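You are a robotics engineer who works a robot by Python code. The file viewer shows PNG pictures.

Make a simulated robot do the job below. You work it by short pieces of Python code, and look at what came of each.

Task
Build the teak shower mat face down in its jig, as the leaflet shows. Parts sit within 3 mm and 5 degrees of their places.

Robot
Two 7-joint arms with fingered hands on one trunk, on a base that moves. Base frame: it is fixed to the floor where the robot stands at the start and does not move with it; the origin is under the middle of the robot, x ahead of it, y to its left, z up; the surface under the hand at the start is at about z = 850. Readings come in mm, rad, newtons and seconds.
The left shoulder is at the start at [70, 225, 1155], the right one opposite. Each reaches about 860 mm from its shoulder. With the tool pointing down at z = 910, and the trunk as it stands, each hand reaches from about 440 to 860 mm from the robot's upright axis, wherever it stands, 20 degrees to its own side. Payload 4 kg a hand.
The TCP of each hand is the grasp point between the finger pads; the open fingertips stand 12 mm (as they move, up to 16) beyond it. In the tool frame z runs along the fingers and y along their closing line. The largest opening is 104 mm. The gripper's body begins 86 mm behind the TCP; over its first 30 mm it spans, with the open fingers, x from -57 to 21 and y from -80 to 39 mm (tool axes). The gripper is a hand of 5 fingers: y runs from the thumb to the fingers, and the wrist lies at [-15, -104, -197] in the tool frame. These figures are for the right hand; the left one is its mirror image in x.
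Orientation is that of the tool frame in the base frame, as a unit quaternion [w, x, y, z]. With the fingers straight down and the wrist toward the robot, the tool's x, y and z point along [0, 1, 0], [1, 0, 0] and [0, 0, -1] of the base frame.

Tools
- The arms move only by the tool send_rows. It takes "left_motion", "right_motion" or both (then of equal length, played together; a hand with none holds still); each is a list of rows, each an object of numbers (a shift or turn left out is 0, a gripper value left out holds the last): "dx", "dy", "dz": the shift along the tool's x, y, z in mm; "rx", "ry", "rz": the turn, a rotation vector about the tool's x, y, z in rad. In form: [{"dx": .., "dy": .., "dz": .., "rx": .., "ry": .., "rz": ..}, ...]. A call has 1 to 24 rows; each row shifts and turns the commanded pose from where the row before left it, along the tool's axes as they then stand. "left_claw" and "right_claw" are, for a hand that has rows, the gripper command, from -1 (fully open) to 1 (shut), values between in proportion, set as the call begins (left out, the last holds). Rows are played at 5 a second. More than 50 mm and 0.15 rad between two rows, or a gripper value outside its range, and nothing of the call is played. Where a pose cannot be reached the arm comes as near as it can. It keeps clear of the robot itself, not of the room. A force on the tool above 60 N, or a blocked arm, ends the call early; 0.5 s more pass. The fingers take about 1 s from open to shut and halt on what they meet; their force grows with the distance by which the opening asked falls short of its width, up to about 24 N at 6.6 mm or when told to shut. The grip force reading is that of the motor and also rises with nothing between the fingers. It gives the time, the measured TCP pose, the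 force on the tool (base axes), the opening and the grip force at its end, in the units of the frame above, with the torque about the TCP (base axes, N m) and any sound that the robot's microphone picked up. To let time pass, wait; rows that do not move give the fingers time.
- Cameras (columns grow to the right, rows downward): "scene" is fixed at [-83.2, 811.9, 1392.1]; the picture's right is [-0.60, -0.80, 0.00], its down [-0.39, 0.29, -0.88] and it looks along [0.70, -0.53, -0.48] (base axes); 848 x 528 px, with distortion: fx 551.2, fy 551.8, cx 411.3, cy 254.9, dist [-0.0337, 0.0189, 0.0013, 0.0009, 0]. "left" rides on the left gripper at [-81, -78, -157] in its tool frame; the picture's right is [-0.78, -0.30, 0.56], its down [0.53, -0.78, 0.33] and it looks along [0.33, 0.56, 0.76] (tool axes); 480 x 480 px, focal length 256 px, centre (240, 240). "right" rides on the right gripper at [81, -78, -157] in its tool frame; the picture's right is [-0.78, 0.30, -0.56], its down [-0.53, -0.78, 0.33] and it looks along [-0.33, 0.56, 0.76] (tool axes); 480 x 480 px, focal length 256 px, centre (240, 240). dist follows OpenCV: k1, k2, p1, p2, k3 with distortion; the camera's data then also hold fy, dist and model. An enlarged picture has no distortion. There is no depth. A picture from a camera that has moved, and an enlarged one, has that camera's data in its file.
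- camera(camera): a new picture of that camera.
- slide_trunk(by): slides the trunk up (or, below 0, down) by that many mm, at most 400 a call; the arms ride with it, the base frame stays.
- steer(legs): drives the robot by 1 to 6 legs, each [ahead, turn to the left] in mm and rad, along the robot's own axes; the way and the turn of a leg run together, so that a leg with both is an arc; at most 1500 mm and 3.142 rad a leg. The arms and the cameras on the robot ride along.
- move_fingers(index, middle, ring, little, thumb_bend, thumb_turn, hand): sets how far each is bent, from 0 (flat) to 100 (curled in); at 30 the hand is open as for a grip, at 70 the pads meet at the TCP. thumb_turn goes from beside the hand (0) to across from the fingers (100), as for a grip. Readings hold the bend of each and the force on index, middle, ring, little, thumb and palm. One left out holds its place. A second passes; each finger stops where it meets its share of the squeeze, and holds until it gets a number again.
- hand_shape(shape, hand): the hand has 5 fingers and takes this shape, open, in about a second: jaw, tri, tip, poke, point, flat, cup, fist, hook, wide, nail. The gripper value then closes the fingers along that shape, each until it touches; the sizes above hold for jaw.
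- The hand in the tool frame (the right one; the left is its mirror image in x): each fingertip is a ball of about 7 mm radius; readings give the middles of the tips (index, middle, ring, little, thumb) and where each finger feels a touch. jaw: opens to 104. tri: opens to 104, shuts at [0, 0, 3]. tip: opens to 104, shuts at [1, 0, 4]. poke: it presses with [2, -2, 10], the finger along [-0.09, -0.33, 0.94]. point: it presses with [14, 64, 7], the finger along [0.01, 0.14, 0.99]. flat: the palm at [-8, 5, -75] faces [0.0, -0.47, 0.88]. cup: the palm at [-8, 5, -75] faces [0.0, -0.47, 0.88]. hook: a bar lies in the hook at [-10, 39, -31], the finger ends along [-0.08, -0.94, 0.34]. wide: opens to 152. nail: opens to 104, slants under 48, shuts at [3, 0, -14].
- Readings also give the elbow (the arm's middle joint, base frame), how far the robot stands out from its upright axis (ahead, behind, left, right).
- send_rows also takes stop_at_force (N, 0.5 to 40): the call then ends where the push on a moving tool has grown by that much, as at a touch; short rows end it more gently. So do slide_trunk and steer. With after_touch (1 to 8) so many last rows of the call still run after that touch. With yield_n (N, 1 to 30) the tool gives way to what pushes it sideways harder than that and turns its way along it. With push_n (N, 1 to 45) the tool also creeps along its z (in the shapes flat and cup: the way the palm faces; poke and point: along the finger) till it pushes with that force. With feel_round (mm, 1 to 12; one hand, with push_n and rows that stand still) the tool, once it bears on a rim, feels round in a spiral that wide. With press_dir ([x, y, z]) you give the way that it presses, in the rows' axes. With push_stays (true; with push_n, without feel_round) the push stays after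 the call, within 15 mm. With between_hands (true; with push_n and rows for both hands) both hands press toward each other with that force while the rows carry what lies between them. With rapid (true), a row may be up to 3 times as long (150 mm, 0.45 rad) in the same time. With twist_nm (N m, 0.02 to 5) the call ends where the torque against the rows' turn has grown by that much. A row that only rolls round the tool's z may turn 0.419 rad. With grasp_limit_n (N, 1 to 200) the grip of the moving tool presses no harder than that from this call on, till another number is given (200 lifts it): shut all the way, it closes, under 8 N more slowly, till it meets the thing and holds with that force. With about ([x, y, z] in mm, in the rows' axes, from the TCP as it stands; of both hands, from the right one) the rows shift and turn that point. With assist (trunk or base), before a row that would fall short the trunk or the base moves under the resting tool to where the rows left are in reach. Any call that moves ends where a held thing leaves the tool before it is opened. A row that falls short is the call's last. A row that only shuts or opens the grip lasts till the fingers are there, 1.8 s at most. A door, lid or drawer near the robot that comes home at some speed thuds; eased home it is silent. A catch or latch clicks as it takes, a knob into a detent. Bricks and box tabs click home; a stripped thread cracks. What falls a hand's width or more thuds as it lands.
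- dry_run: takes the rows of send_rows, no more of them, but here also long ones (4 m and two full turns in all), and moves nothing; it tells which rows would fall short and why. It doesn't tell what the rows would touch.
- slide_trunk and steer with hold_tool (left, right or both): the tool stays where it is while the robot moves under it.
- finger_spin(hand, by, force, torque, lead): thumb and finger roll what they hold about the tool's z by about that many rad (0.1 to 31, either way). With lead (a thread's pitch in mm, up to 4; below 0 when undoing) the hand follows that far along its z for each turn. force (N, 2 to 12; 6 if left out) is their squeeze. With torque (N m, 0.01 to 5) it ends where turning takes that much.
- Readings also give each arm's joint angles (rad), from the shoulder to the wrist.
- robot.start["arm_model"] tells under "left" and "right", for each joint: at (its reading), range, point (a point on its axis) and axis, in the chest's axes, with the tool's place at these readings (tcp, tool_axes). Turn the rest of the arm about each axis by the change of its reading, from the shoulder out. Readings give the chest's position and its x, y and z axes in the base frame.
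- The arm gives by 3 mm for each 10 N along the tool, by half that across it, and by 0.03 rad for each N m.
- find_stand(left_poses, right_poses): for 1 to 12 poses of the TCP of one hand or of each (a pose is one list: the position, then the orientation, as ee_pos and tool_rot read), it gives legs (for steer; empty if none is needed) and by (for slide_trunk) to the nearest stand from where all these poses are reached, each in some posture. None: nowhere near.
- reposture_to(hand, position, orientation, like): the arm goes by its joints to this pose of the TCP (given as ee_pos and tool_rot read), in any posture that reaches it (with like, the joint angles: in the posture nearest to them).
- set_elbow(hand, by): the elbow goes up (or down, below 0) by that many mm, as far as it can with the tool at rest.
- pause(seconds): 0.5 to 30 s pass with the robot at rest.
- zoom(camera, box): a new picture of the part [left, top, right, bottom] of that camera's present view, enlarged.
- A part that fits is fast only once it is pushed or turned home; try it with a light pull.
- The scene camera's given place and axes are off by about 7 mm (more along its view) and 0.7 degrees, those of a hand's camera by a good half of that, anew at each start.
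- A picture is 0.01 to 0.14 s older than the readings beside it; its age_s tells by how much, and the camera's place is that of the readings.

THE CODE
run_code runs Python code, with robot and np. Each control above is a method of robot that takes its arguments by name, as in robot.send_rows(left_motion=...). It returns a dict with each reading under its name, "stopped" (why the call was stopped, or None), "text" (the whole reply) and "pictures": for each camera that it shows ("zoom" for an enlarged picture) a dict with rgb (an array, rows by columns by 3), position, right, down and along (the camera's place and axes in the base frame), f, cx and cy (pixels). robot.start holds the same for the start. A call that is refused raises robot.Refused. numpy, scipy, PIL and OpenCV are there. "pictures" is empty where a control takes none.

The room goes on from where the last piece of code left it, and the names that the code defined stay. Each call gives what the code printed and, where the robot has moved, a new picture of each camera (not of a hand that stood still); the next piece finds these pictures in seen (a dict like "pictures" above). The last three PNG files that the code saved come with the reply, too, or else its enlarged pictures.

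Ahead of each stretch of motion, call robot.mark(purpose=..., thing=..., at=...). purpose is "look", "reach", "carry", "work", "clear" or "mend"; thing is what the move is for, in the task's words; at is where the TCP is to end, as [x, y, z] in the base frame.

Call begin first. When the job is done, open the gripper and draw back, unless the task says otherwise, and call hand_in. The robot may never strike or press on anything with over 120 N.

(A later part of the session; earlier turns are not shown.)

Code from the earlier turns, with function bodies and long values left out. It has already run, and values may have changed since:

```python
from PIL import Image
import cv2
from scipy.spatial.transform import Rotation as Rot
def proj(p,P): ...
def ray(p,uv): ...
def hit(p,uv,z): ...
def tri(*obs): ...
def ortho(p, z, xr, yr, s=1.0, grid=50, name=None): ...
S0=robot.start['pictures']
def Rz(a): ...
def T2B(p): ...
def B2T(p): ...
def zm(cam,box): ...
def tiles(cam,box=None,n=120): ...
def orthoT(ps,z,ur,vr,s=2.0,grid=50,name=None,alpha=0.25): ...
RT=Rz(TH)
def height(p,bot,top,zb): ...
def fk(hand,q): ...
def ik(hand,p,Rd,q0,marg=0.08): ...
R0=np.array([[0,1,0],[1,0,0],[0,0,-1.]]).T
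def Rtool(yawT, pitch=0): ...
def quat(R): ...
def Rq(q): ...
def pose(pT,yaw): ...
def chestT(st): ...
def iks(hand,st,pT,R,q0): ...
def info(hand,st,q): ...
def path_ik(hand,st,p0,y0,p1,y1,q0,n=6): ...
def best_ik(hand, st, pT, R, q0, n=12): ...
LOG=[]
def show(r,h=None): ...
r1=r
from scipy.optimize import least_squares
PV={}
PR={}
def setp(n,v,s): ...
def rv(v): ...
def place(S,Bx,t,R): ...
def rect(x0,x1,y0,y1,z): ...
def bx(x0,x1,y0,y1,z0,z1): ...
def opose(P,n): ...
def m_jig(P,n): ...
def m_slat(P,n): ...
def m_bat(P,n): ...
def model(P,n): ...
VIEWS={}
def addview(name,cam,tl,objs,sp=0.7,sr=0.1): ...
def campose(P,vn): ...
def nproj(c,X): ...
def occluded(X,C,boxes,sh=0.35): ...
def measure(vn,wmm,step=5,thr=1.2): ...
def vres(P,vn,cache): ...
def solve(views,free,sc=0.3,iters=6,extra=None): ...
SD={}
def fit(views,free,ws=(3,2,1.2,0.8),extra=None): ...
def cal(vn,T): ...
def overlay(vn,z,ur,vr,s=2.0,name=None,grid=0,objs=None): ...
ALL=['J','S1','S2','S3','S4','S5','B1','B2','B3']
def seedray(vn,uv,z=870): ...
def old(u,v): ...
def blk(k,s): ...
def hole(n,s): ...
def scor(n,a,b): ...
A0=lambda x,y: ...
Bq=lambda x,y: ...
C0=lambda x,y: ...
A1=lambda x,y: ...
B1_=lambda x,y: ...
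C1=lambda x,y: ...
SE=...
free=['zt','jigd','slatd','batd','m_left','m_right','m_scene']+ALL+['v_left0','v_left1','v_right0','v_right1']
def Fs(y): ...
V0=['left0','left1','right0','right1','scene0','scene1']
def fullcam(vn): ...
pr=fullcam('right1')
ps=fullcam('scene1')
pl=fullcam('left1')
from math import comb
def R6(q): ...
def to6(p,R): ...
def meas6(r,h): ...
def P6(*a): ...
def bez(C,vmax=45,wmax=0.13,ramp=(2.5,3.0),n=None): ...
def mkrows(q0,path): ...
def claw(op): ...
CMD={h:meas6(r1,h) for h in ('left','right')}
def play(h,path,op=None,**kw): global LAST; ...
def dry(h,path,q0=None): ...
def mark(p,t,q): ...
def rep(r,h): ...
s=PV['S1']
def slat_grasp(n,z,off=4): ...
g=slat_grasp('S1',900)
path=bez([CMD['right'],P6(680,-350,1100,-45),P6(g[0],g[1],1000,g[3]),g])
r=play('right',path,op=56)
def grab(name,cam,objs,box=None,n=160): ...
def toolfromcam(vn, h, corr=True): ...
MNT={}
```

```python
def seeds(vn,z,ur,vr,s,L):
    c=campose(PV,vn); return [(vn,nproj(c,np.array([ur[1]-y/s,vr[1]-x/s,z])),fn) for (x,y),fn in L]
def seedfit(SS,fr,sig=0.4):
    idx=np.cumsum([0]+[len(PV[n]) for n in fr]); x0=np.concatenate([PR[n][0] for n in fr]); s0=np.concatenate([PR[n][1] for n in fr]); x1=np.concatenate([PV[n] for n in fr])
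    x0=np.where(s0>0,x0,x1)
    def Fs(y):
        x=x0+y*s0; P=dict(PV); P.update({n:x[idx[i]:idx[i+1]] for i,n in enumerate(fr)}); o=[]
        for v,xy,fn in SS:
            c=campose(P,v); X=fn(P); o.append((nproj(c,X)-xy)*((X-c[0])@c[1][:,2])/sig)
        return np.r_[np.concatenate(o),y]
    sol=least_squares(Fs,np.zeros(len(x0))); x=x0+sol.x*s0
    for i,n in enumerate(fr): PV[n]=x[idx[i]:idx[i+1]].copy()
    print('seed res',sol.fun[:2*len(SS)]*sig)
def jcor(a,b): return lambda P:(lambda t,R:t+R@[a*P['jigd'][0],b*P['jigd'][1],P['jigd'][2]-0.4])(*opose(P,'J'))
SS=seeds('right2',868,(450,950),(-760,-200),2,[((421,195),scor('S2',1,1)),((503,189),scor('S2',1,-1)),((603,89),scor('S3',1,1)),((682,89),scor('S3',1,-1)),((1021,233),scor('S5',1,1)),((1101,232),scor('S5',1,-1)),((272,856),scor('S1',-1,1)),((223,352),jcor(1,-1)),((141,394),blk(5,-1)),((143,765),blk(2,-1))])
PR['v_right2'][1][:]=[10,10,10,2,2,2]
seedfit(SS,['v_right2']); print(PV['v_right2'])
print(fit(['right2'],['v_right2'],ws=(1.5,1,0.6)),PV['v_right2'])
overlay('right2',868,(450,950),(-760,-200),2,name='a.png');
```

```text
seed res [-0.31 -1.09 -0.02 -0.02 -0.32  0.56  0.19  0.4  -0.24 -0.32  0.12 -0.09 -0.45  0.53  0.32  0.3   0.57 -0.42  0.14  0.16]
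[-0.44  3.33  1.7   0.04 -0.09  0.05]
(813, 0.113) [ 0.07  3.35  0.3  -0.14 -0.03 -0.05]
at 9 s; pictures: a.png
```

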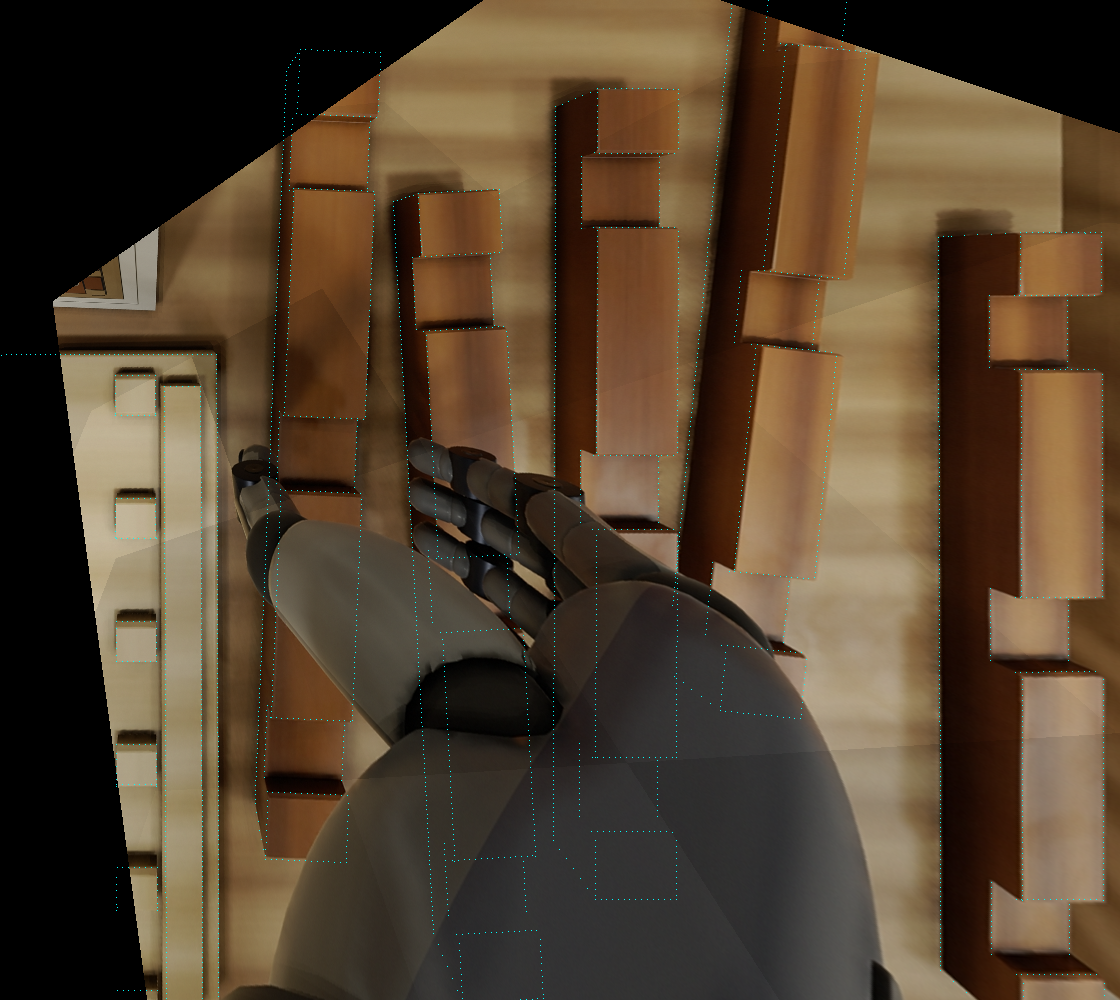

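```python
def spt(n,x,y,z=None): return lambda P:(lambda t,R:t+R@[x,y,P['slatd'][2] if z is None else z])(*opose(P,n))
SS=seeds('right2',868,(450,950),(-760,-200),2,[((879,53),spt('S4',130,-20)),((855,279),spt('S4',20,-20)),((816,578),spt('S4',-130,-20))])
seedfit(SS,['S4']); print(PV['S4'])
print(fit(['right2'],['v_right2','S1','S2','S3','S4','S5'],ws=(1.5,1)))
PR['v_right2'][1][:]=[0.7]*3+[0.1]*3
for v in V0: measure(v,1.0)
solve(V0,free,sc=0.5,iters=9)
print(fit(V0,free,ws=(1.5,1,0.6)))
for n in free: print(n,PV[n],SD[n])
for v in V0: print(v,{n:(len(x),round(float(np.median(np.abs(x))),2)) for n,x in vres(PV,v,{}).items()})
overlay('right2',868,(450,950),(-760,-200),2,name='a.png');overlay('right0',868,(450,1000),(-760,-200),2,name='b.png');
```

```text
seed res [ 0.71  0.93 -1.39 -0.38  0.17 -0.24]
[ 794.24 -599.46    0.     -6.66    0.      0.  ]
(863, 0.095)
(5356, 0.089)
zt [850.99] [1.21]
jigd [174.73 229.8   11.45 202.49  18.13 160.07   6.17 178.03 198.05  62.01  10.2    6.16] [0.09 0.12 0.13 0.11 0.08 0.15 0.1  0.11 0.11 0.02 0.05 0.1 ]
slatd [200.    19.93  19.5  150.43  18.37   6.97] [0.05 0.04 0.06 0.08 0.05 0.05]
batd [159.99  17.91  21.01 124.11   4.35] [0.04 0.03 0.14 0.1  0.06]
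m_left [ 2.8  -2.32  0.82  0.47 -0.2  -0.21] [1.15 0.97 1.23 0.1  0.08 0.11]
m_right [ 0.25  4.5   0.49 -0.11 -0.03 -0.06] [0.93 0.83 1.07 0.09 0.07 0.1 ]
m_scene [ 2.62  1.67  9.4   0.23 -0.23  0.56] [2.37 1.17 1.01 0.01 0.1  0.06]
J [595.04 -82.12   0.     0.03   0.     0.  ] [0.85 0.7  0.   0.12 0.   0.  ]
S1 [ 721.13 -362.79    0.     -2.59    0.      0.  ] [0.67 0.76 0.   0.12 0.   0.  ]
S2 [ 651.96 -440.55    0.      3.02    0.      0.  ] [0.69 0.73 0.   0.12 0.   0.  ]
S3 [ 702.06 -517.7     0.     -0.32    0.      0.  ] [0.75 0.77 0.   0.12 0.   0.  ]
S4 [ 791.57 -602.05    0.     -7.02    0.      0.  ] [0.85 0.86 0.   0.12 0.   0.  ]
S5 [ 630.63 -727.36    0.      0.11    0.      0.  ] [1.02 0.82 0.   0.13 0.   0.  ]
B1 [592.96 208.73   0.     4.4    0.     0.  ] [1.3  0.71 0.   0.12 0.   0.  ]
B2 [585.1  283.86   0.     0.04   0.     0.  ] [1.43 0.71 0.   0.12 0.   0.  ]
B3 [583.91 338.02   0.     0.04   0.     0.  ] [1.53 0.72 0.   0.12 0.   0.  ]
v_left0 [ 0.07 -0.29  0.16 -0.02 -0.03 -0.03] [0.56 0.58 0.51 0.07 0.08 0.07]
v_left1 [-0.1   0.06 -0.24 -0.   -0.01  0.03] [0.58 0.57 0.51 0.07 0.08 0.07]
v_right0 [-0.32  0.38 -0.32 -0.04  0.11 -0.04] [0.56 0.58 0.55 0.07 0.07 0.06]
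v_right1 [ 0.47 -0.24 -0.51  0.05 -0.01  0.02] [0.6  0.6  0.53 0.07 0.07 0.06]
v_right2 [-0.12  0.2   0.73 -0.07 -0.02  0.02] [0.66 0.68 0.5  0.07 0.07 0.06]
left0 {'J': (360, 0.06), 'S1': (143, 0.07), 'S2': (106, 0.08), 'S3': (75, 0.07), 'B1': (107, 0.04), 'B2': (65, 0.08), 'B3': (36, 0.04)}
left1 {'J': (228, 0.06), 'B1': (96, 0.05), 'B2': (100, 0.08), 'B3': (73, 0.05)}
right0 {'J': (119, 0.5), 'S1': (105, 0.34), 'S2': (124, 0.55), 'S3': (98, 0.67), 'S4': (87, 0.76), 'S5': (47, 0.66)}
right1 {'J': (105, 0.28), 'S1': (70, 0.54), 'S2': (57, 0.31), 'S3': (38, 0.47), 'S4': (33, 0.56), 'S5': (61, 0.45)}
scene0 {'J': (239, 0.06), 'S1': (94, 0.13), 'S2': (107, 0.12), 'S3': (95, 0.12), 'S4': (105, 0.13), 'S5': (144, 0.09), 'B1': (111, 0.04), 'B2': (111, 0.05), 'B3': (95, 0.04)}
scene1 {'J': (279, 0.06), 'S1': (82, 0.15), 'S2': (102, 0.1), 'S3': (101, 0.17), 'S4': (87, 0.12), 'S5': (94, 0.08), 'B1': (107, 0.04), 'B2': (111, 0.04), 'B3': (95, 0.03)}
right2 {'J': (175, 0.08), 'S1': (149, 0.06), 'S2': (88, 0.1), 'S3': (119, 0.07), 'S4': (133, 0.06), 'S5': (200, 0.12)}
at 9 s; pictures: a.png, b.png
```

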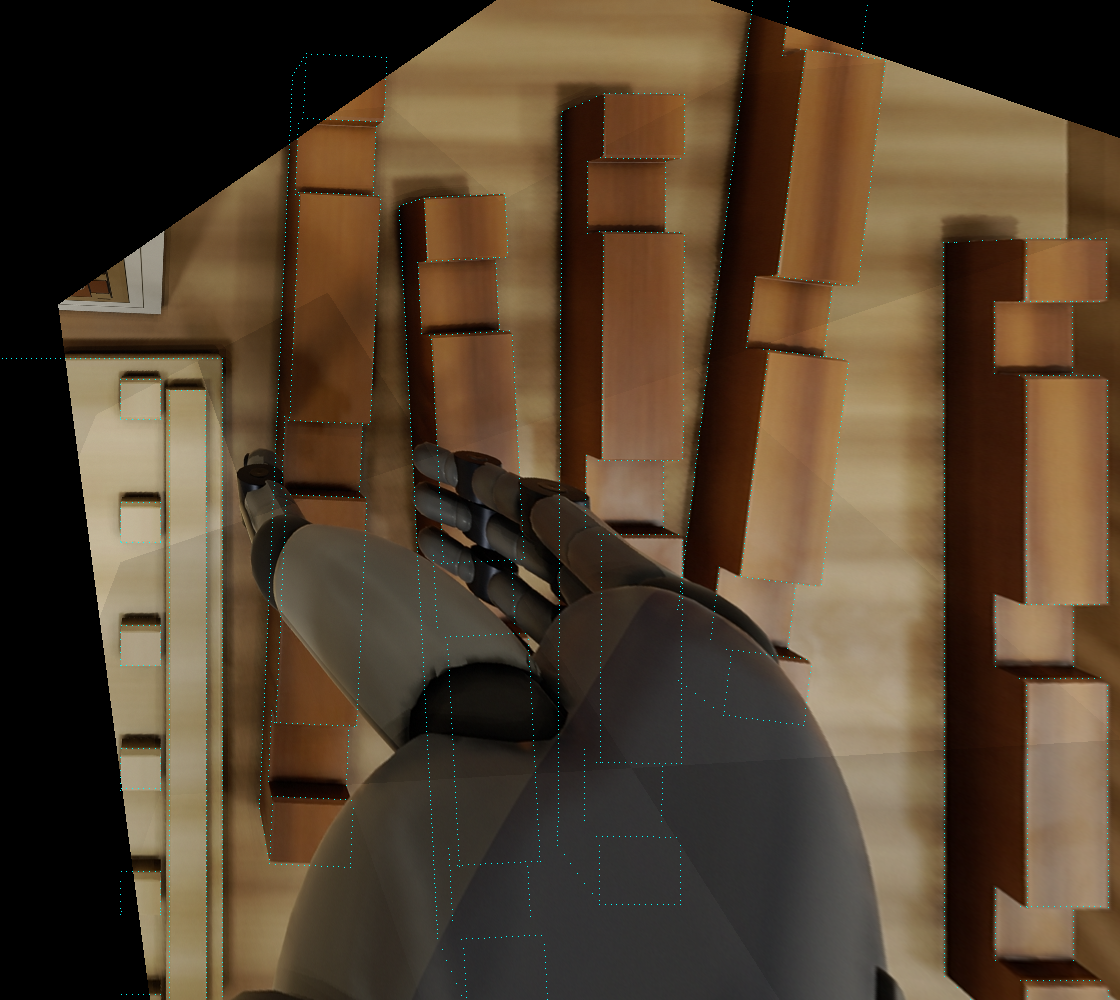

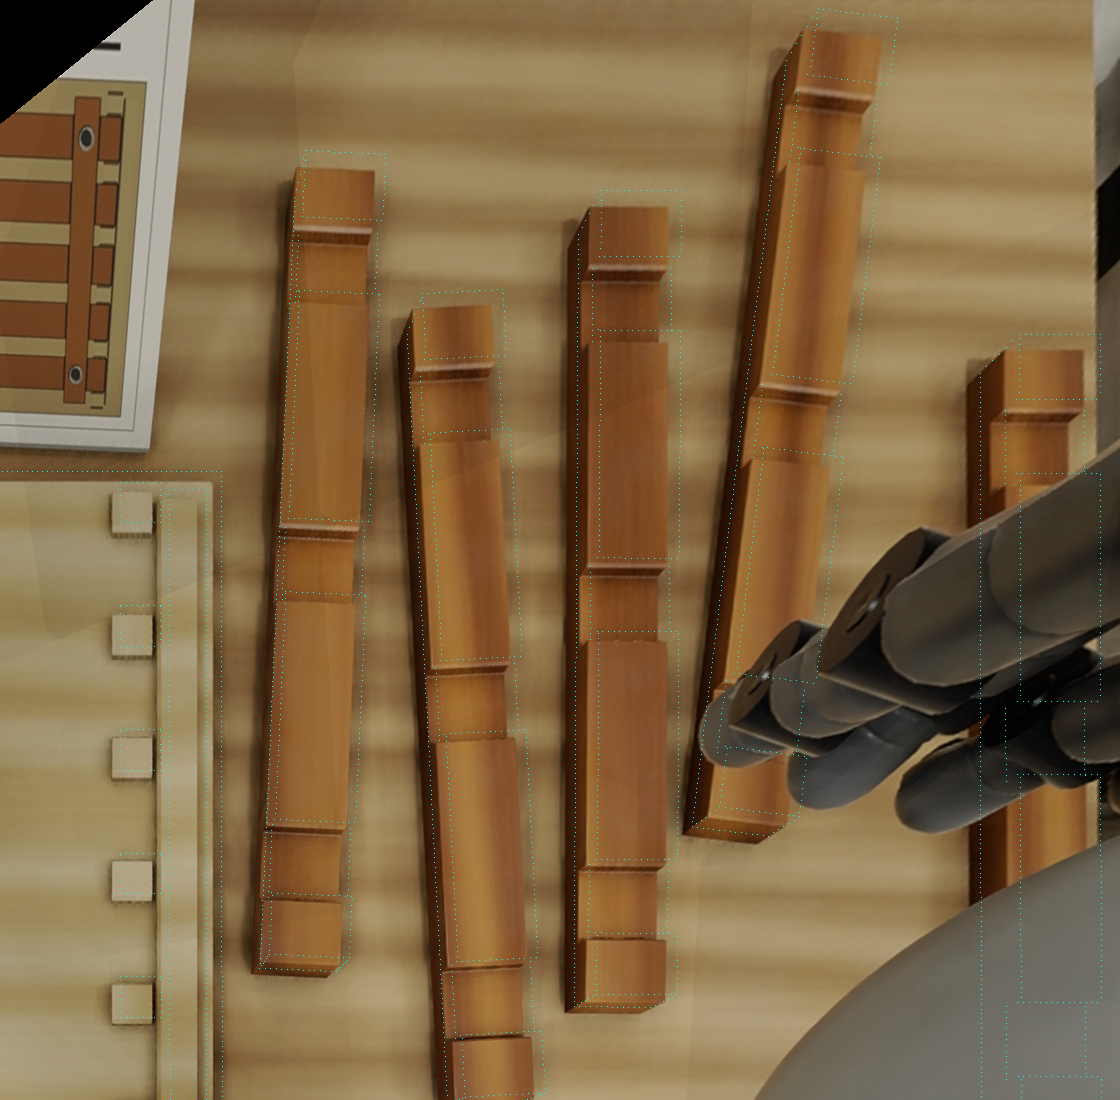

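```python
for vn in ('right0','right1'):
    PR['v_'+vn][1][:]=[10,10,10,2,2,2]
    seedfit([(v,seedray(v,uv),fn) for v,uv,fn in SE if v==vn],['v_'+vn])
    print(fit([vn],['v_'+vn],ws=(1.5,1,0.6)),PV['v_'+vn])
    PR['v_'+vn][1][:]=[0.7]*3+[0.1]*3
solve(V0,free,sc=0.5,iters=9)
print(fit(V0,free,ws=(1,0.6)))
for n in free: print(n,PV[n],SD[n])
for v in V0: print(v,{n:(len(x),round(float(np.median(np.abs(x))),2)) for n,x in vres(PV,v,{}).items()})
print(toolfromcam('right2','right'))
overlay('right0',868,(450,1000),(-760,-200),1.6,name='b.png');
```

```text
seed res [ 0.12 -0.17 -0.01 -0.26 -0.19  0.2   0.28  0.08 -0.22 -0.37  0.41  0.01 -0.    0.24 -0.01  0.63  0.1  -0.35 -0.47  0.01]
(1138, 0.101) [-0.13 -3.56  0.29 -0.1  -0.19  0.04]
seed res [ 0.17  0.41 -0.56  0.41  0.48  0.54 -0.53 -0.39  0.04 -0.39  0.51 -0.36  0.18  0.47 -0.28 -0.68]
(957, 0.083) [-0.18 -2.37 -0.51 -0.03 -0.39  0.14]
(6503, 0.073)
zt [850.95] [1.21]
jigd [174.81 229.84  11.33 202.54  18.1  160.04   6.24 178.05 198.13  62.01  10.24   6.23] [0.07 0.1  0.12 0.1  0.06 0.12 0.1  0.1  0.1  0.02 0.04 0.1 ]
slatd [200.    19.93  19.46 150.31  18.44   6.96] [0.04 0.02 0.05 0.06 0.04 0.04]
batd [159.99  17.91  20.94 124.11   4.35] [0.04 0.03 0.13 0.1  0.06]
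m_left [ 1.57 -1.28  1.33  0.6  -0.13 -0.06] [1.12 0.95 1.22 0.1  0.08 0.11]
m_right [ 1.27  5.18  0.56 -0.04  0.14  0.11] [0.89 0.81 1.05 0.09 0.07 0.1 ]
m_scene [-1.05  2.19  8.83  0.24 -0.05  0.66] [2.29 1.16 1.   0.01 0.1  0.05]
J [594.8  -81.04   0.    -0.18   0.     0.  ] [0.82 0.65 0.   0.11 0.   0.  ]
S1 [ 719.88 -362.19    0.     -2.8     0.      0.  ] [0.63 0.72 0.   0.11 0.   0.  ]
S2 [ 650.45 -439.74    0.      2.84    0.      0.  ] [0.65 0.68 0.   0.11 0.   0.  ]
S3 [ 700.27 -517.11    0.     -0.52    0.      0.  ] [0.71 0.72 0.   0.11 0.   0.  ]
S4 [ 789.27 -601.82    0.     -7.21    0.      0.  ] [0.81 0.81 0.   0.11 0.   0.  ]
S5 [ 628.01 -726.62    0.     -0.09    0.      0.  ] [0.97 0.75 0.   0.12 0.   0.  ]
B1 [593.75 209.87   0.     4.19   0.     0.  ] [1.26 0.66 0.   0.12 0.   0.  ]
B2 [586.16 285.03   0.    -0.17   0.     0.  ] [1.39 0.67 0.   0.12 0.   0.  ]
B3 [585.16 339.21   0.    -0.17   0.     0.  ] [1.49 0.67 0.   0.12 0.   0.  ]
v_left0 [-0.13 -0.09  0.21 -0.01 -0.02 -0.04] [0.56 0.57 0.51 0.07 0.08 0.07]
v_left1 [ 0.16  0.06 -0.29 -0.   -0.03  0.02] [0.57 0.56 0.51 0.07 0.08 0.07]
v_right0 [-0.04 -0.45  0.22 -0.02  0.02 -0.03] [0.49 0.55 0.45 0.06 0.06 0.06]
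v_right1 [-0.01  0.24 -0.6  -0.02 -0.12  0.06] [0.56 0.57 0.43 0.06 0.06 0.06]
v_right2 [-0.01  0.32  0.3   0.11 -0.05 -0.04] [0.66 0.68 0.44 0.06 0.06 0.06]
left0 {'J': (360, 0.06), 'S1': (142, 0.06), 'S2': (105, 0.06), 'S3': (74, 0.08), 'B1': (107, 0.04), 'B2': (65, 0.08), 'B3': (36, 0.03)}
left1 {'J': (228, 0.06), 'B1': (96, 0.04), 'B2': (100, 0.08), 'B3': (73, 0.05)}
right0 {'J': (227, 0.04), 'S1': (212, 0.09), 'S2': (211, 0.11), 'S3': (209, 0.12), 'S4': (190, 0.12), 'S5': (83, 0.15)}
right1 {'J': (234, 0.04), 'S1': (209, 0.06), 'S2': (176, 0.09), 'S3': (122, 0.09), 'S4': (78, 0.11), 'S5': (139, 0.11)}
scene0 {'J': (240, 0.07), 'S1': (94, 0.14), 'S2': (106, 0.15), 'S3': (95, 0.13), 'S4': (106, 0.1), 'S5': (145, 0.1), 'B1': (111, 0.04), 'B2': (111, 0.04), 'B3': (95, 0.04)}
scene1 {'J': (280, 0.06), 'S1': (82, 0.15), 'S2': (103, 0.13), 'S3': (101, 0.2), 'S4': (87, 0.15), 'S5': (94, 0.08), 'B1': (107, 0.04), 'B2': (111, 0.04), 'B3': (95, 0.03)}
right2 {'J': (175, 0.1), 'S1': (150, 0.07), 'S2': (88, 0.06), 'S3': (120, 0.07), 'S4': (133, 0.06), 'S5': (198, 0.13)}
[ 727.7  -359.95  899.68  -92.12    0.03   -0.24]
at 9 s; pictures: b.png
```

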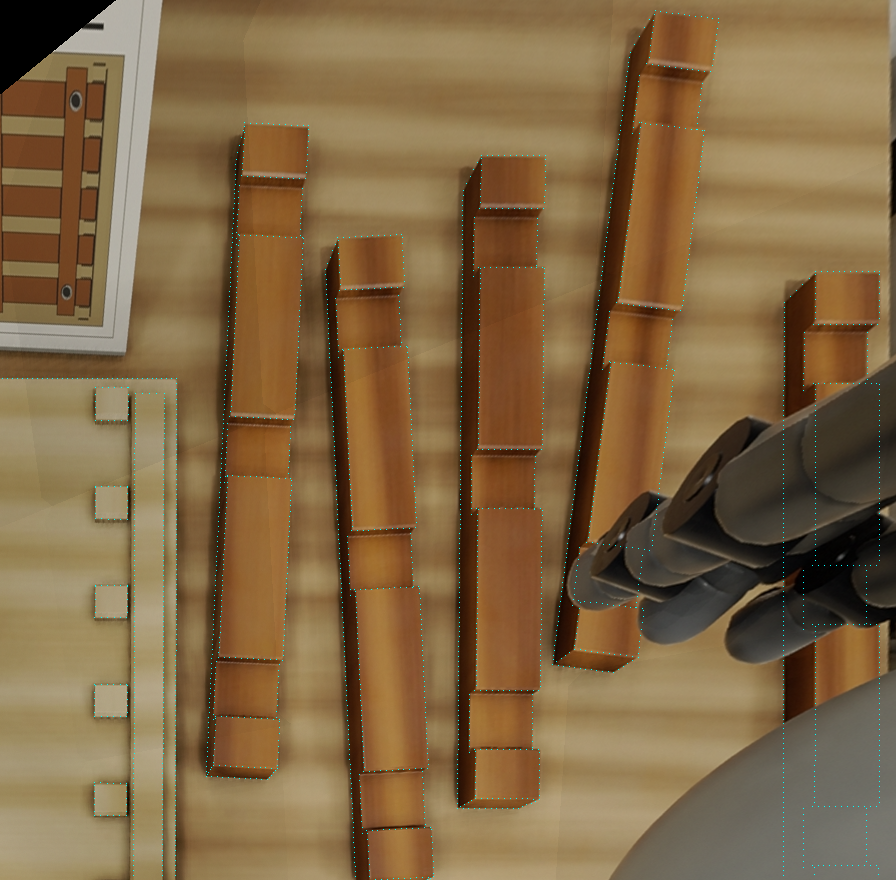

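```python
def tipcheck(vn,h,r,box,name):
    T=zm(h,box); c=cal(vn,T); q=toolfromcam(vn,h); im=cv2.resize(T['rgb'],None,fx=2,fy=2,interpolation=cv2.INTER_CUBIC)
    im=np.clip(im.astype(float)*1.6,0,255).astype(np.uint8)
    for t in r[h+'_fingertips']:
        X=T2B(q[:3]+R6(q)@np.array(t)); d=X-c['position']; d/=np.linalg.norm(d); e1=np.cross(d,[0,0,1.]); e1/=np.linalg.norm(e1); e2=np.cross(d,e1)
        for a_ in np.linspace(0,2*np.pi,40):
            uv=(proj(c,X+7*(np.cos(a_)*e1+np.sin(a_)*e2))+0.5)*2-0.5; cv2.circle(im,(int(round(uv[0])),int(round(uv[1]))),1,(0,255,255),-1)
    Image.fromarray(im).save(name)
tipcheck('right2','right',r,[180,200,340,360],'a.png')
z=zm('scene',[430,130,510,215])
```

```text
at 9 s; pictures: a.png
```

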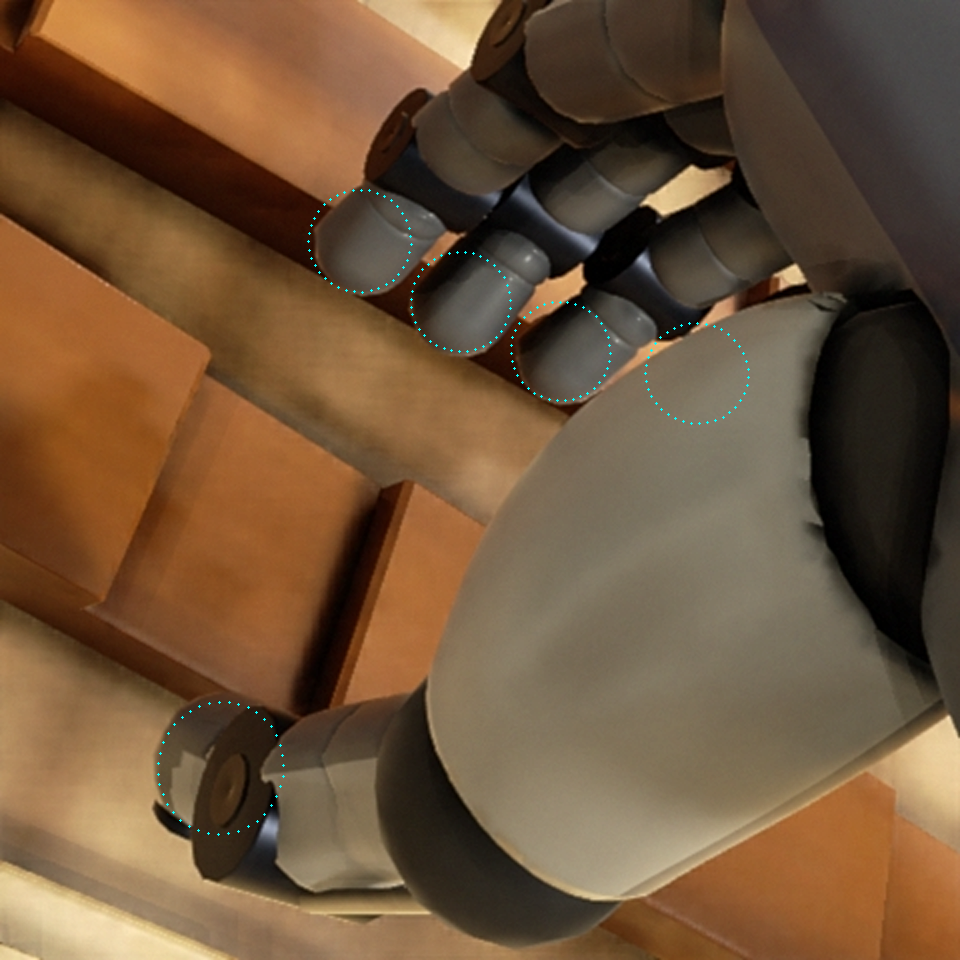

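```python
def tocmd(h,want,actual): return CMD[h]+(want-actual)
act=toolfromcam('right2','right'); g=tocmd('right',slat_grasp('S1',863.8),act); g[4:]=0
mid=g.copy(); mid[2]=885
r=play('right',bez([CMD['right'],mid,g],vmax=10,ramp=(1,2)),stop_at_force=5); rep(r,'right')
if not r['stopped']:
    r=play('right',[CMD['right']]*3,op=0); rep(r,'right')
```

```text
right cmd [ 723.37 -362.24  864.12  -93.21    0.      0.  ] 
   meas [ 722.16 -361.93  863.6   -93.12   -0.04   -0.23] F [ 0.63 -0.06  0.7 ] M [ 0.    0.03 -0.04] 
   open 55.2 ff [0.0, 0.0, 0.0, 0.0, 0.1, 0.0] tips [[6.2, 35.2, 4.4], [-11.4, 36.0, 3.9], [-27.0, 35.8, -0.2], [-41.6, 36.9, -12.5], [-0.2, -36.5, 3.5]] t 10.9 None
    right joints allow a turn about the tool's z of: [1.047, -2.094]
right cmd [ 723.37 -362.24  864.12  -93.21    0.      0.  ] 
   meas [ 722.33 -361.79  863.4   -93.01   -0.06   -0.34] F [0.  0.  0.4] M [-0.04 -0.04  0.07] 
   open 31.8 ff [11.9, 6.6, 3.7, 0.1, 22.0, 0.0] tips [[6.0, 23.5, 4.5], [-11.4, 23.9, 4.3], [-27.2, 23.9, -0.3], [-43.3, 20.9, -12.3], [0.8, -24.6, 3.6]] t 12.6 None
    right joints allow a turn about the tool's z of: [1.047, -2.094]
at 13 s; pictures: scene, right
```

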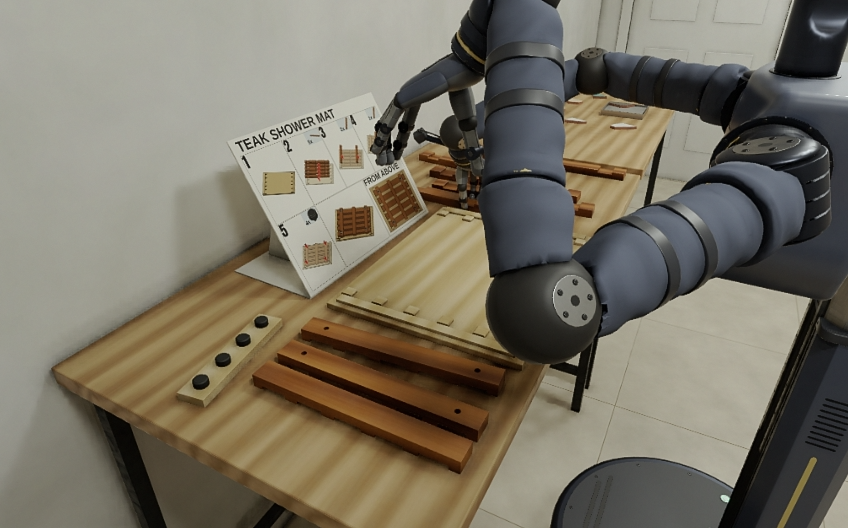

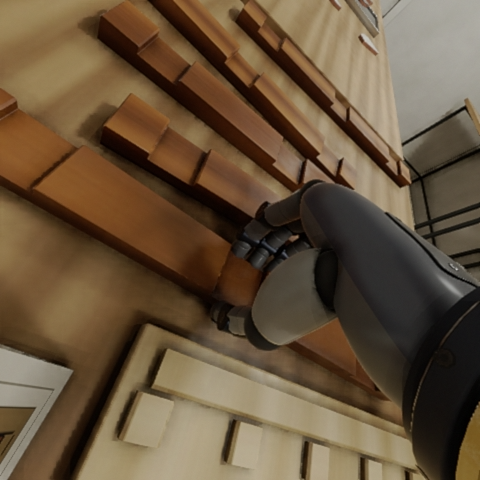

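```python
setp('S1a',PV['S1'],[5,5,3,3,3,3])
grab('right3','right',['J','S1a','S2','S3','S4','S5'])
print(fit(['right3'],['v_right3','S1a'],ws=(2.5,1.5,1,0.6)),PV['v_right3'],PV['S1a'],SD['S1a'],PV['S1'],toolfromcam('right3','right'))
print({n:(len(x),round(float(np.median(np.abs(x))),2)) for n,x in vres(PV,'right3',{}).items()})
tipcheck('right3','right',r,[180,200,340,360],'a.png')
overlay('right3',868,(550,950),(-560,-200),2.5,name='b.png')
Image.fromarray(zm('scene',[435,160,505,220])['rgb']).save('c.png')
```

```text
(755, 0.086) [-1.14 -0.29 -0.73  0.06  0.06 -0.02] [ 720.09 -360.3     0.55   -3.56    0.36    0.05] [0.18 0.21 0.27 0.08 0.49 0.14] [ 719.88 -362.19    0.     -2.8     0.      0.  ] [ 722.7  -361.86  863.35  -92.97    0.02   -0.3 ]
{'J': (134, 0.1), 'S1a': (108, 0.08), 'S2': (71, 0.06), 'S3': (120, 0.06), 'S4': (128, 0.05), 'S5': (194, 0.12)}
at 13 s; pictures: a.png, b.png, c.png
```

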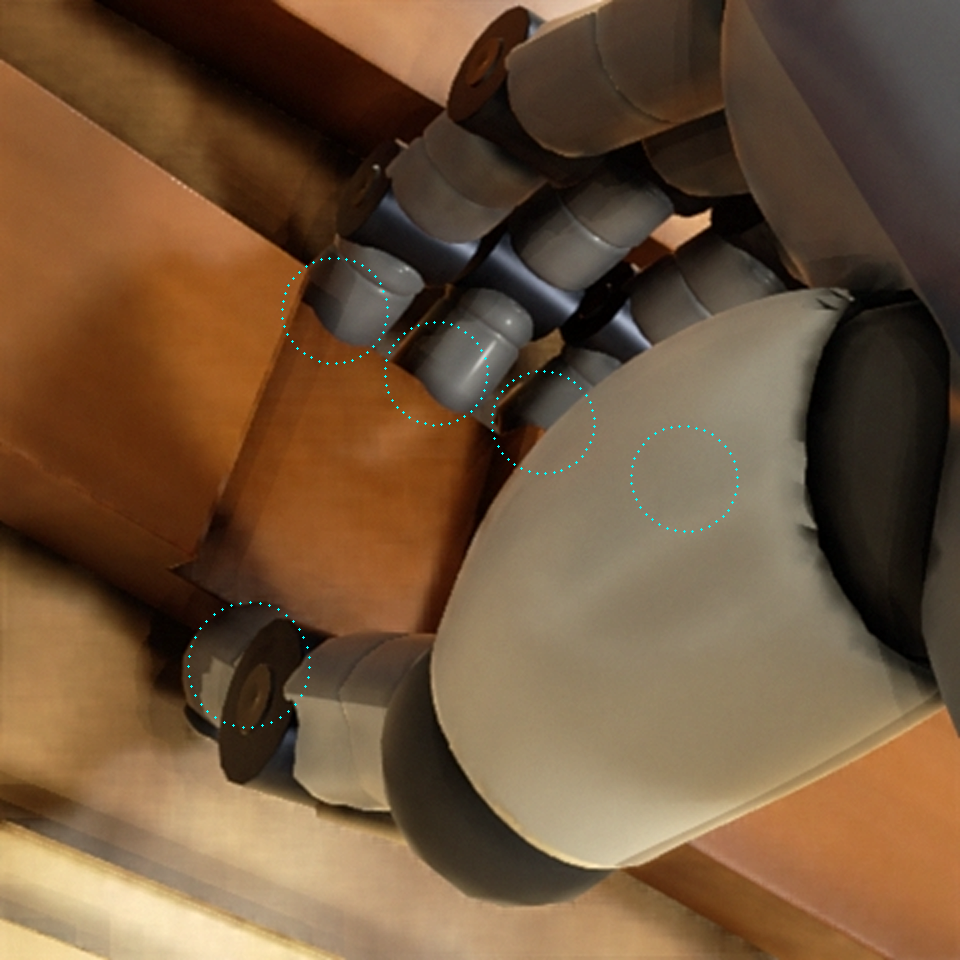

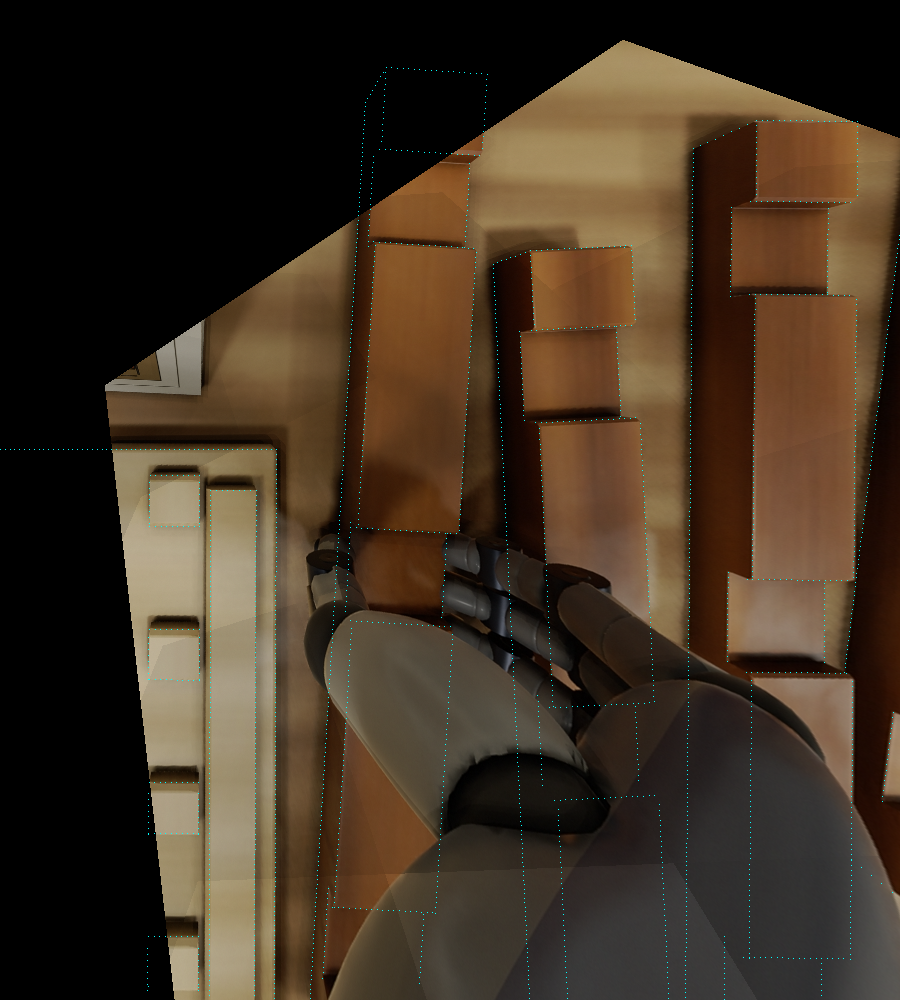

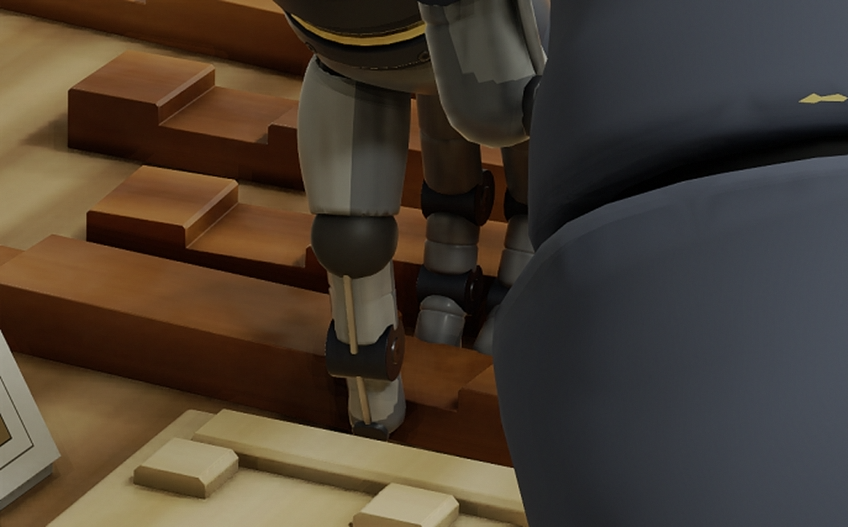

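```python
def o6(n): 
    t,R=opose(PV,n); return t,R
def rel_in_tool(q,n):
    t,R=o6(n); Rt=R6(q); return Rt.T@(t-q[:3]),Rt.T@R
def tool_for(rel,t,R):
    Rt=R@rel[1].T; return to6(t-Rt@rel[0],Rt)
def obj_from(q,rel):
    Rt=R6(q); t=q[:3]+Rt@rel[0]; R=Rt@rel[1]; o=to6(t,R@R0); o[2]-=PV['zt'][0]; return o
def slot_pose(k,dz):
    t,R=o6('J'); return t+R@[(k-2)*PV['jigd'][9],0,PV['jigd'][2]+dz], R@Rz(np.pi/2)
def clear_check(path,rel,L=200):
    worst=1e9; zmin=[]; umin=1e9; dense=[a*(1-s)+b*s for a,b in zip(path[:-1],path[1:]) for s in (0,0.5)]+[path[-1]]
    for q in dense:
        Rt=R6(q); t=q[:3]+Rt@rel[0]; R=Rt@rel[1]
        X=np.array([t+R@[x,y,0] for x in np.linspace(-L,L,21) for y in (-20,20)]+[q[:3]+Rt@[x,-78,-157] for x in (105,-105)])
        du=792+(X[:,2]-853)*0.593+(X[:,1]+280)*0.042-X[:,0]; dv=np.maximum(-285-X[:,1],X[:,1]-150)
        worst=min(worst,np.maximum(du*0.86,dv).min()); umin=min(umin,X[:,0].min())
    print('leaflet clearance',round(worst),'min u',round(umin)); print(np.round(np.array(path)[:,:4]).T)
act=toolfromcam('right3','right'); rel=rel_in_tool(act,'S1a'); print(rel)
want=tool_for(rel,*slot_pose(0,18)); print(want)
c0=CMD['right']; want[4:]=0
path=bez([c0,c0+P6(0,0,90),P6(640,-370,950,-90),P6(500,-330,930,-70),P6(want[0],-160,930,-10),want+P6(0,0,50),want],vmax=40,wmax=0.12)
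clear_check([c0]+path,rel); dry('right',path)
```

```text
(array([-2.7 , -1.48, 11.85]), array([[ 1.  ,  0.01,  0.  ],
       [ 0.01, -1.  ,  0.01],
       [ 0.  , -0.01, -1.  ]]))
[472.11 -77.95 892.15   0.4    0.07  -0.65]
leaflet clearance 14 min u 365
[[ 723.  723.  718.  693.  658.  625.  598.  577.  558.  542.  528.  515.  505.  495.  487.  481.  476.  473.  472.  472.]
 [-362. -362. -362. -360. -352. -338. -322. -305. -287. -268. -249. -229. -208. -187. -164. -140. -114.  -89.  -79.  -78.]
 [ 864.  872.  894.  921.  933.  937.  938.  938.  937.  936.  935.  934.  933.  932.  930.  928.  923.  914.  898.  892.]
 [ -93.  -93.  -93.  -91.  -86.  -79.  -73.  -66.  -60.  -53.  -46.  -40.  -33.  -27.  -20.  -14.   -7.   -2.    0.    0.]]
19 every row is in reach
right fingertips at the last pose, as now bent (base frame): [[480.0, 136.0, 889.0], [487.0, 121.0, 889.0], [493.0, 107.0, 893.0], [497.0, 91.0, 905.0], [437.0, 111.0, 890.0]]
at 13 s; pictures: scene
```

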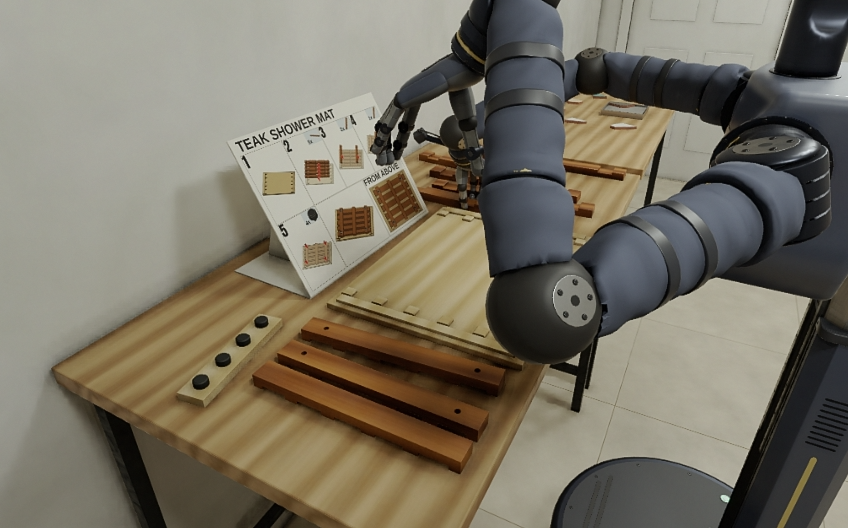

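```python
path=bez([c0,c0+P6(0,0,90),P6(620,-385,950,-93),P6(470,-370,930,-85),P6(want[0],-180,930,-10),want+P6(0,0,50),want],vmax=38,wmax=0.12,ramp=(3.5,3.5))
clear_check([c0]+path,rel)
```

```text
leaflet clearance 26 min u 342
[[ 723.  723.  721.  708.  678.  644.  610.  580.  558.  540.  526.  514.  504.  495.  488.  483.  478.  475.  473.  472.  472.  472.]
 [-362. -362. -363. -364. -365. -362. -352. -337. -321. -304. -286. -267. -247. -227. -206. -184. -161. -136. -108.  -86.  -78.  -78.]
 [ 864.  869.  884.  906.  925.  934.  937.  938.  938.  937.  936.  935.  934.  933.  932.  930.  929.  926.  920.  910.  897.  892.]
 [ -93.  -93.  -93.  -93.  -91.  -88.  -83.  -77.  -70.  -64.  -57.  -51.  -44.  -38.  -31.  -25.  -18.  -12.   -5.   -1.    0.    0.]]
at 13 s; pictures: none, as the robot has not moved
```

```python
path=bez([c0,c0+P6(0,0,90),P6(600,-395,950,-93),P6(450,-375,930,-87),P6(want[0],-180,930,-10),want+P6(0,0,50),want],vmax=38,wmax=0.12,ramp=(3.5,3.5))
clear_check([c0]+path,rel)
mark('carry','first slat',tool_for(rel,*slot_pose(0,0)))
r=play('right',path); rep(r,'right')
```

```text
leaflet clearance 34 min u 331
[[ 723.  723.  720.  706.  675.  640.  604.  572.  548.  530.  516.  505.  496.  488.  482.  478.  475.  473.  472.  472.  472.  472.]
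 [-362. -362. -363. -366. -368. -366. -358. -344. -327. -309. -291. -271. -251. -230. -209. -186. -162. -137. -109.  -87.  -78.  -78.]
 [ 864.  869.  885.  906.  924.  933.  937.  938.  938.  937.  936.  935.  934.  933.  932.  930.  929.  926.  920.  910.  897.  892.]
 [ -93.  -93.  -93.  -93.  -92.  -89.  -84.  -78.  -71.  -65.  -58.  -52.  -45.  -38.  -32.  -25.  -19.  -12.   -5.   -1.    0.    0.]]
right cmd [472.11 -77.95 892.15   0.4    0.     0.  ] 
   meas [469.06 -75.73 893.     0.55  -0.03   0.25] F [ 0.27 -0.12 -1.7 ] M [0.02 0.   0.  ] 
   open 31.2 ff [11.7, 7.0, 3.3, 0.0, 22.1, 0.0] tips [[6.0, 23.5, 4.5], [-11.4, 23.9, 4.3], [-27.9, 24.5, 0.7], [-43.3, 20.9, -12.3], [-0.7, -24.8, 3.3]] t 17.2 None
    right joints allow a turn about the tool's z of: [4.538, -2.443]
at 17 s; pictures: scene, right
```

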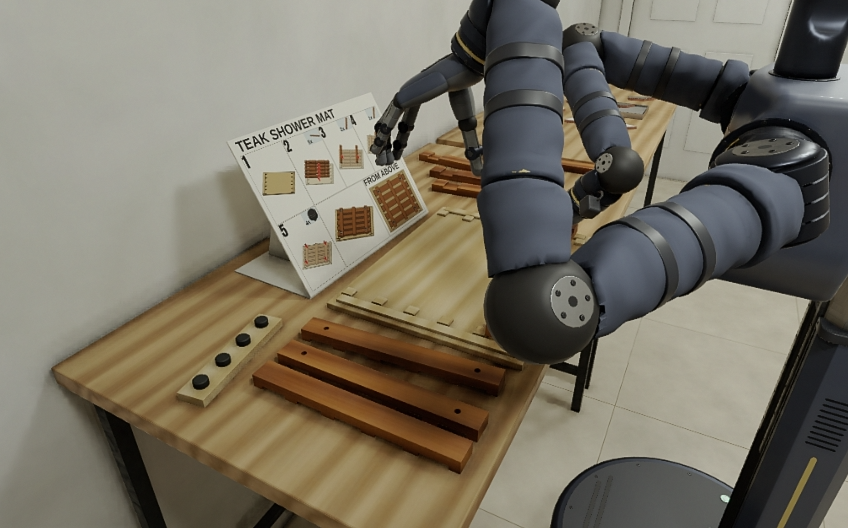

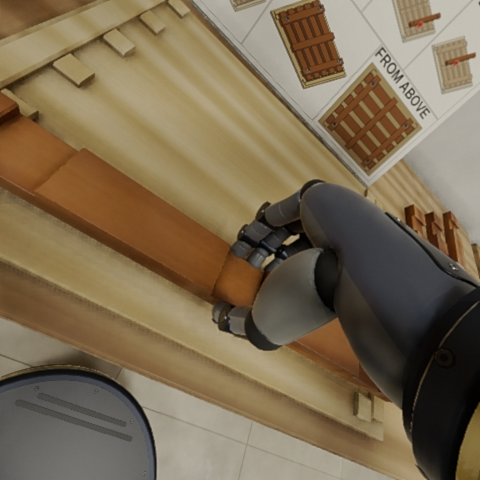

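```python
def stats(vs):
    for v in vs: print(' ',v,PV.get('v_'+v),{n:(len(x),round(float(np.median(np.abs(x))),2)) for n,x in vres(PV,v,{}).items()})
grab('right4','right',['J','S1b'],[0,0,480,480]); grab('left4','left',['J','S1b','B1','B2','B3'],[280,170,480,450],120)
setp('S1b',obj_from(toolfromcam('right4','right'),rel),[3,3,3,2,2,2]); print(PV['S1b'])
print(fit(['right4','left4'],['v_right4','v_left4','S1b'],ws=(3,2,1.2,0.7))); stats(['right4','left4'])
print(PV['S1b'],SD['S1b'],PV['J'],toolfromcam('right4','right'))
overlay('right4',880,(400,800),(-330,180),2.2,name='a.png');overlay('left4',880,(400,600),(-100,180),4,name='b.png');
```

```text
[467.75 -77.87  29.52  90.01   0.79   0.28]
(687, 0.072)
  right4 [ 1.32  0.03 -0.33  0.1   0.08  0.01] {'J': (202, 0.1), 'S1b': (108, 0.05)}
  left4 [ 0.11  0.1  -0.49  0.01 -0.03  0.01] {'J': (201, 0.07), 'S1b': (47, 0.08), 'B1': (71, 0.06), 'B2': (47, 0.07), 'B3': (11, 0.11)}
[469.36 -77.75  27.72  89.79   0.54   1.36] [0.21 0.14 0.45 0.07 0.45 0.2 ] [594.8  -81.04   0.    -0.18   0.     0.  ] [470.34 -74.81 891.73   0.61  -0.11   0.22]
at 17 s; pictures: a.png, b.png
```

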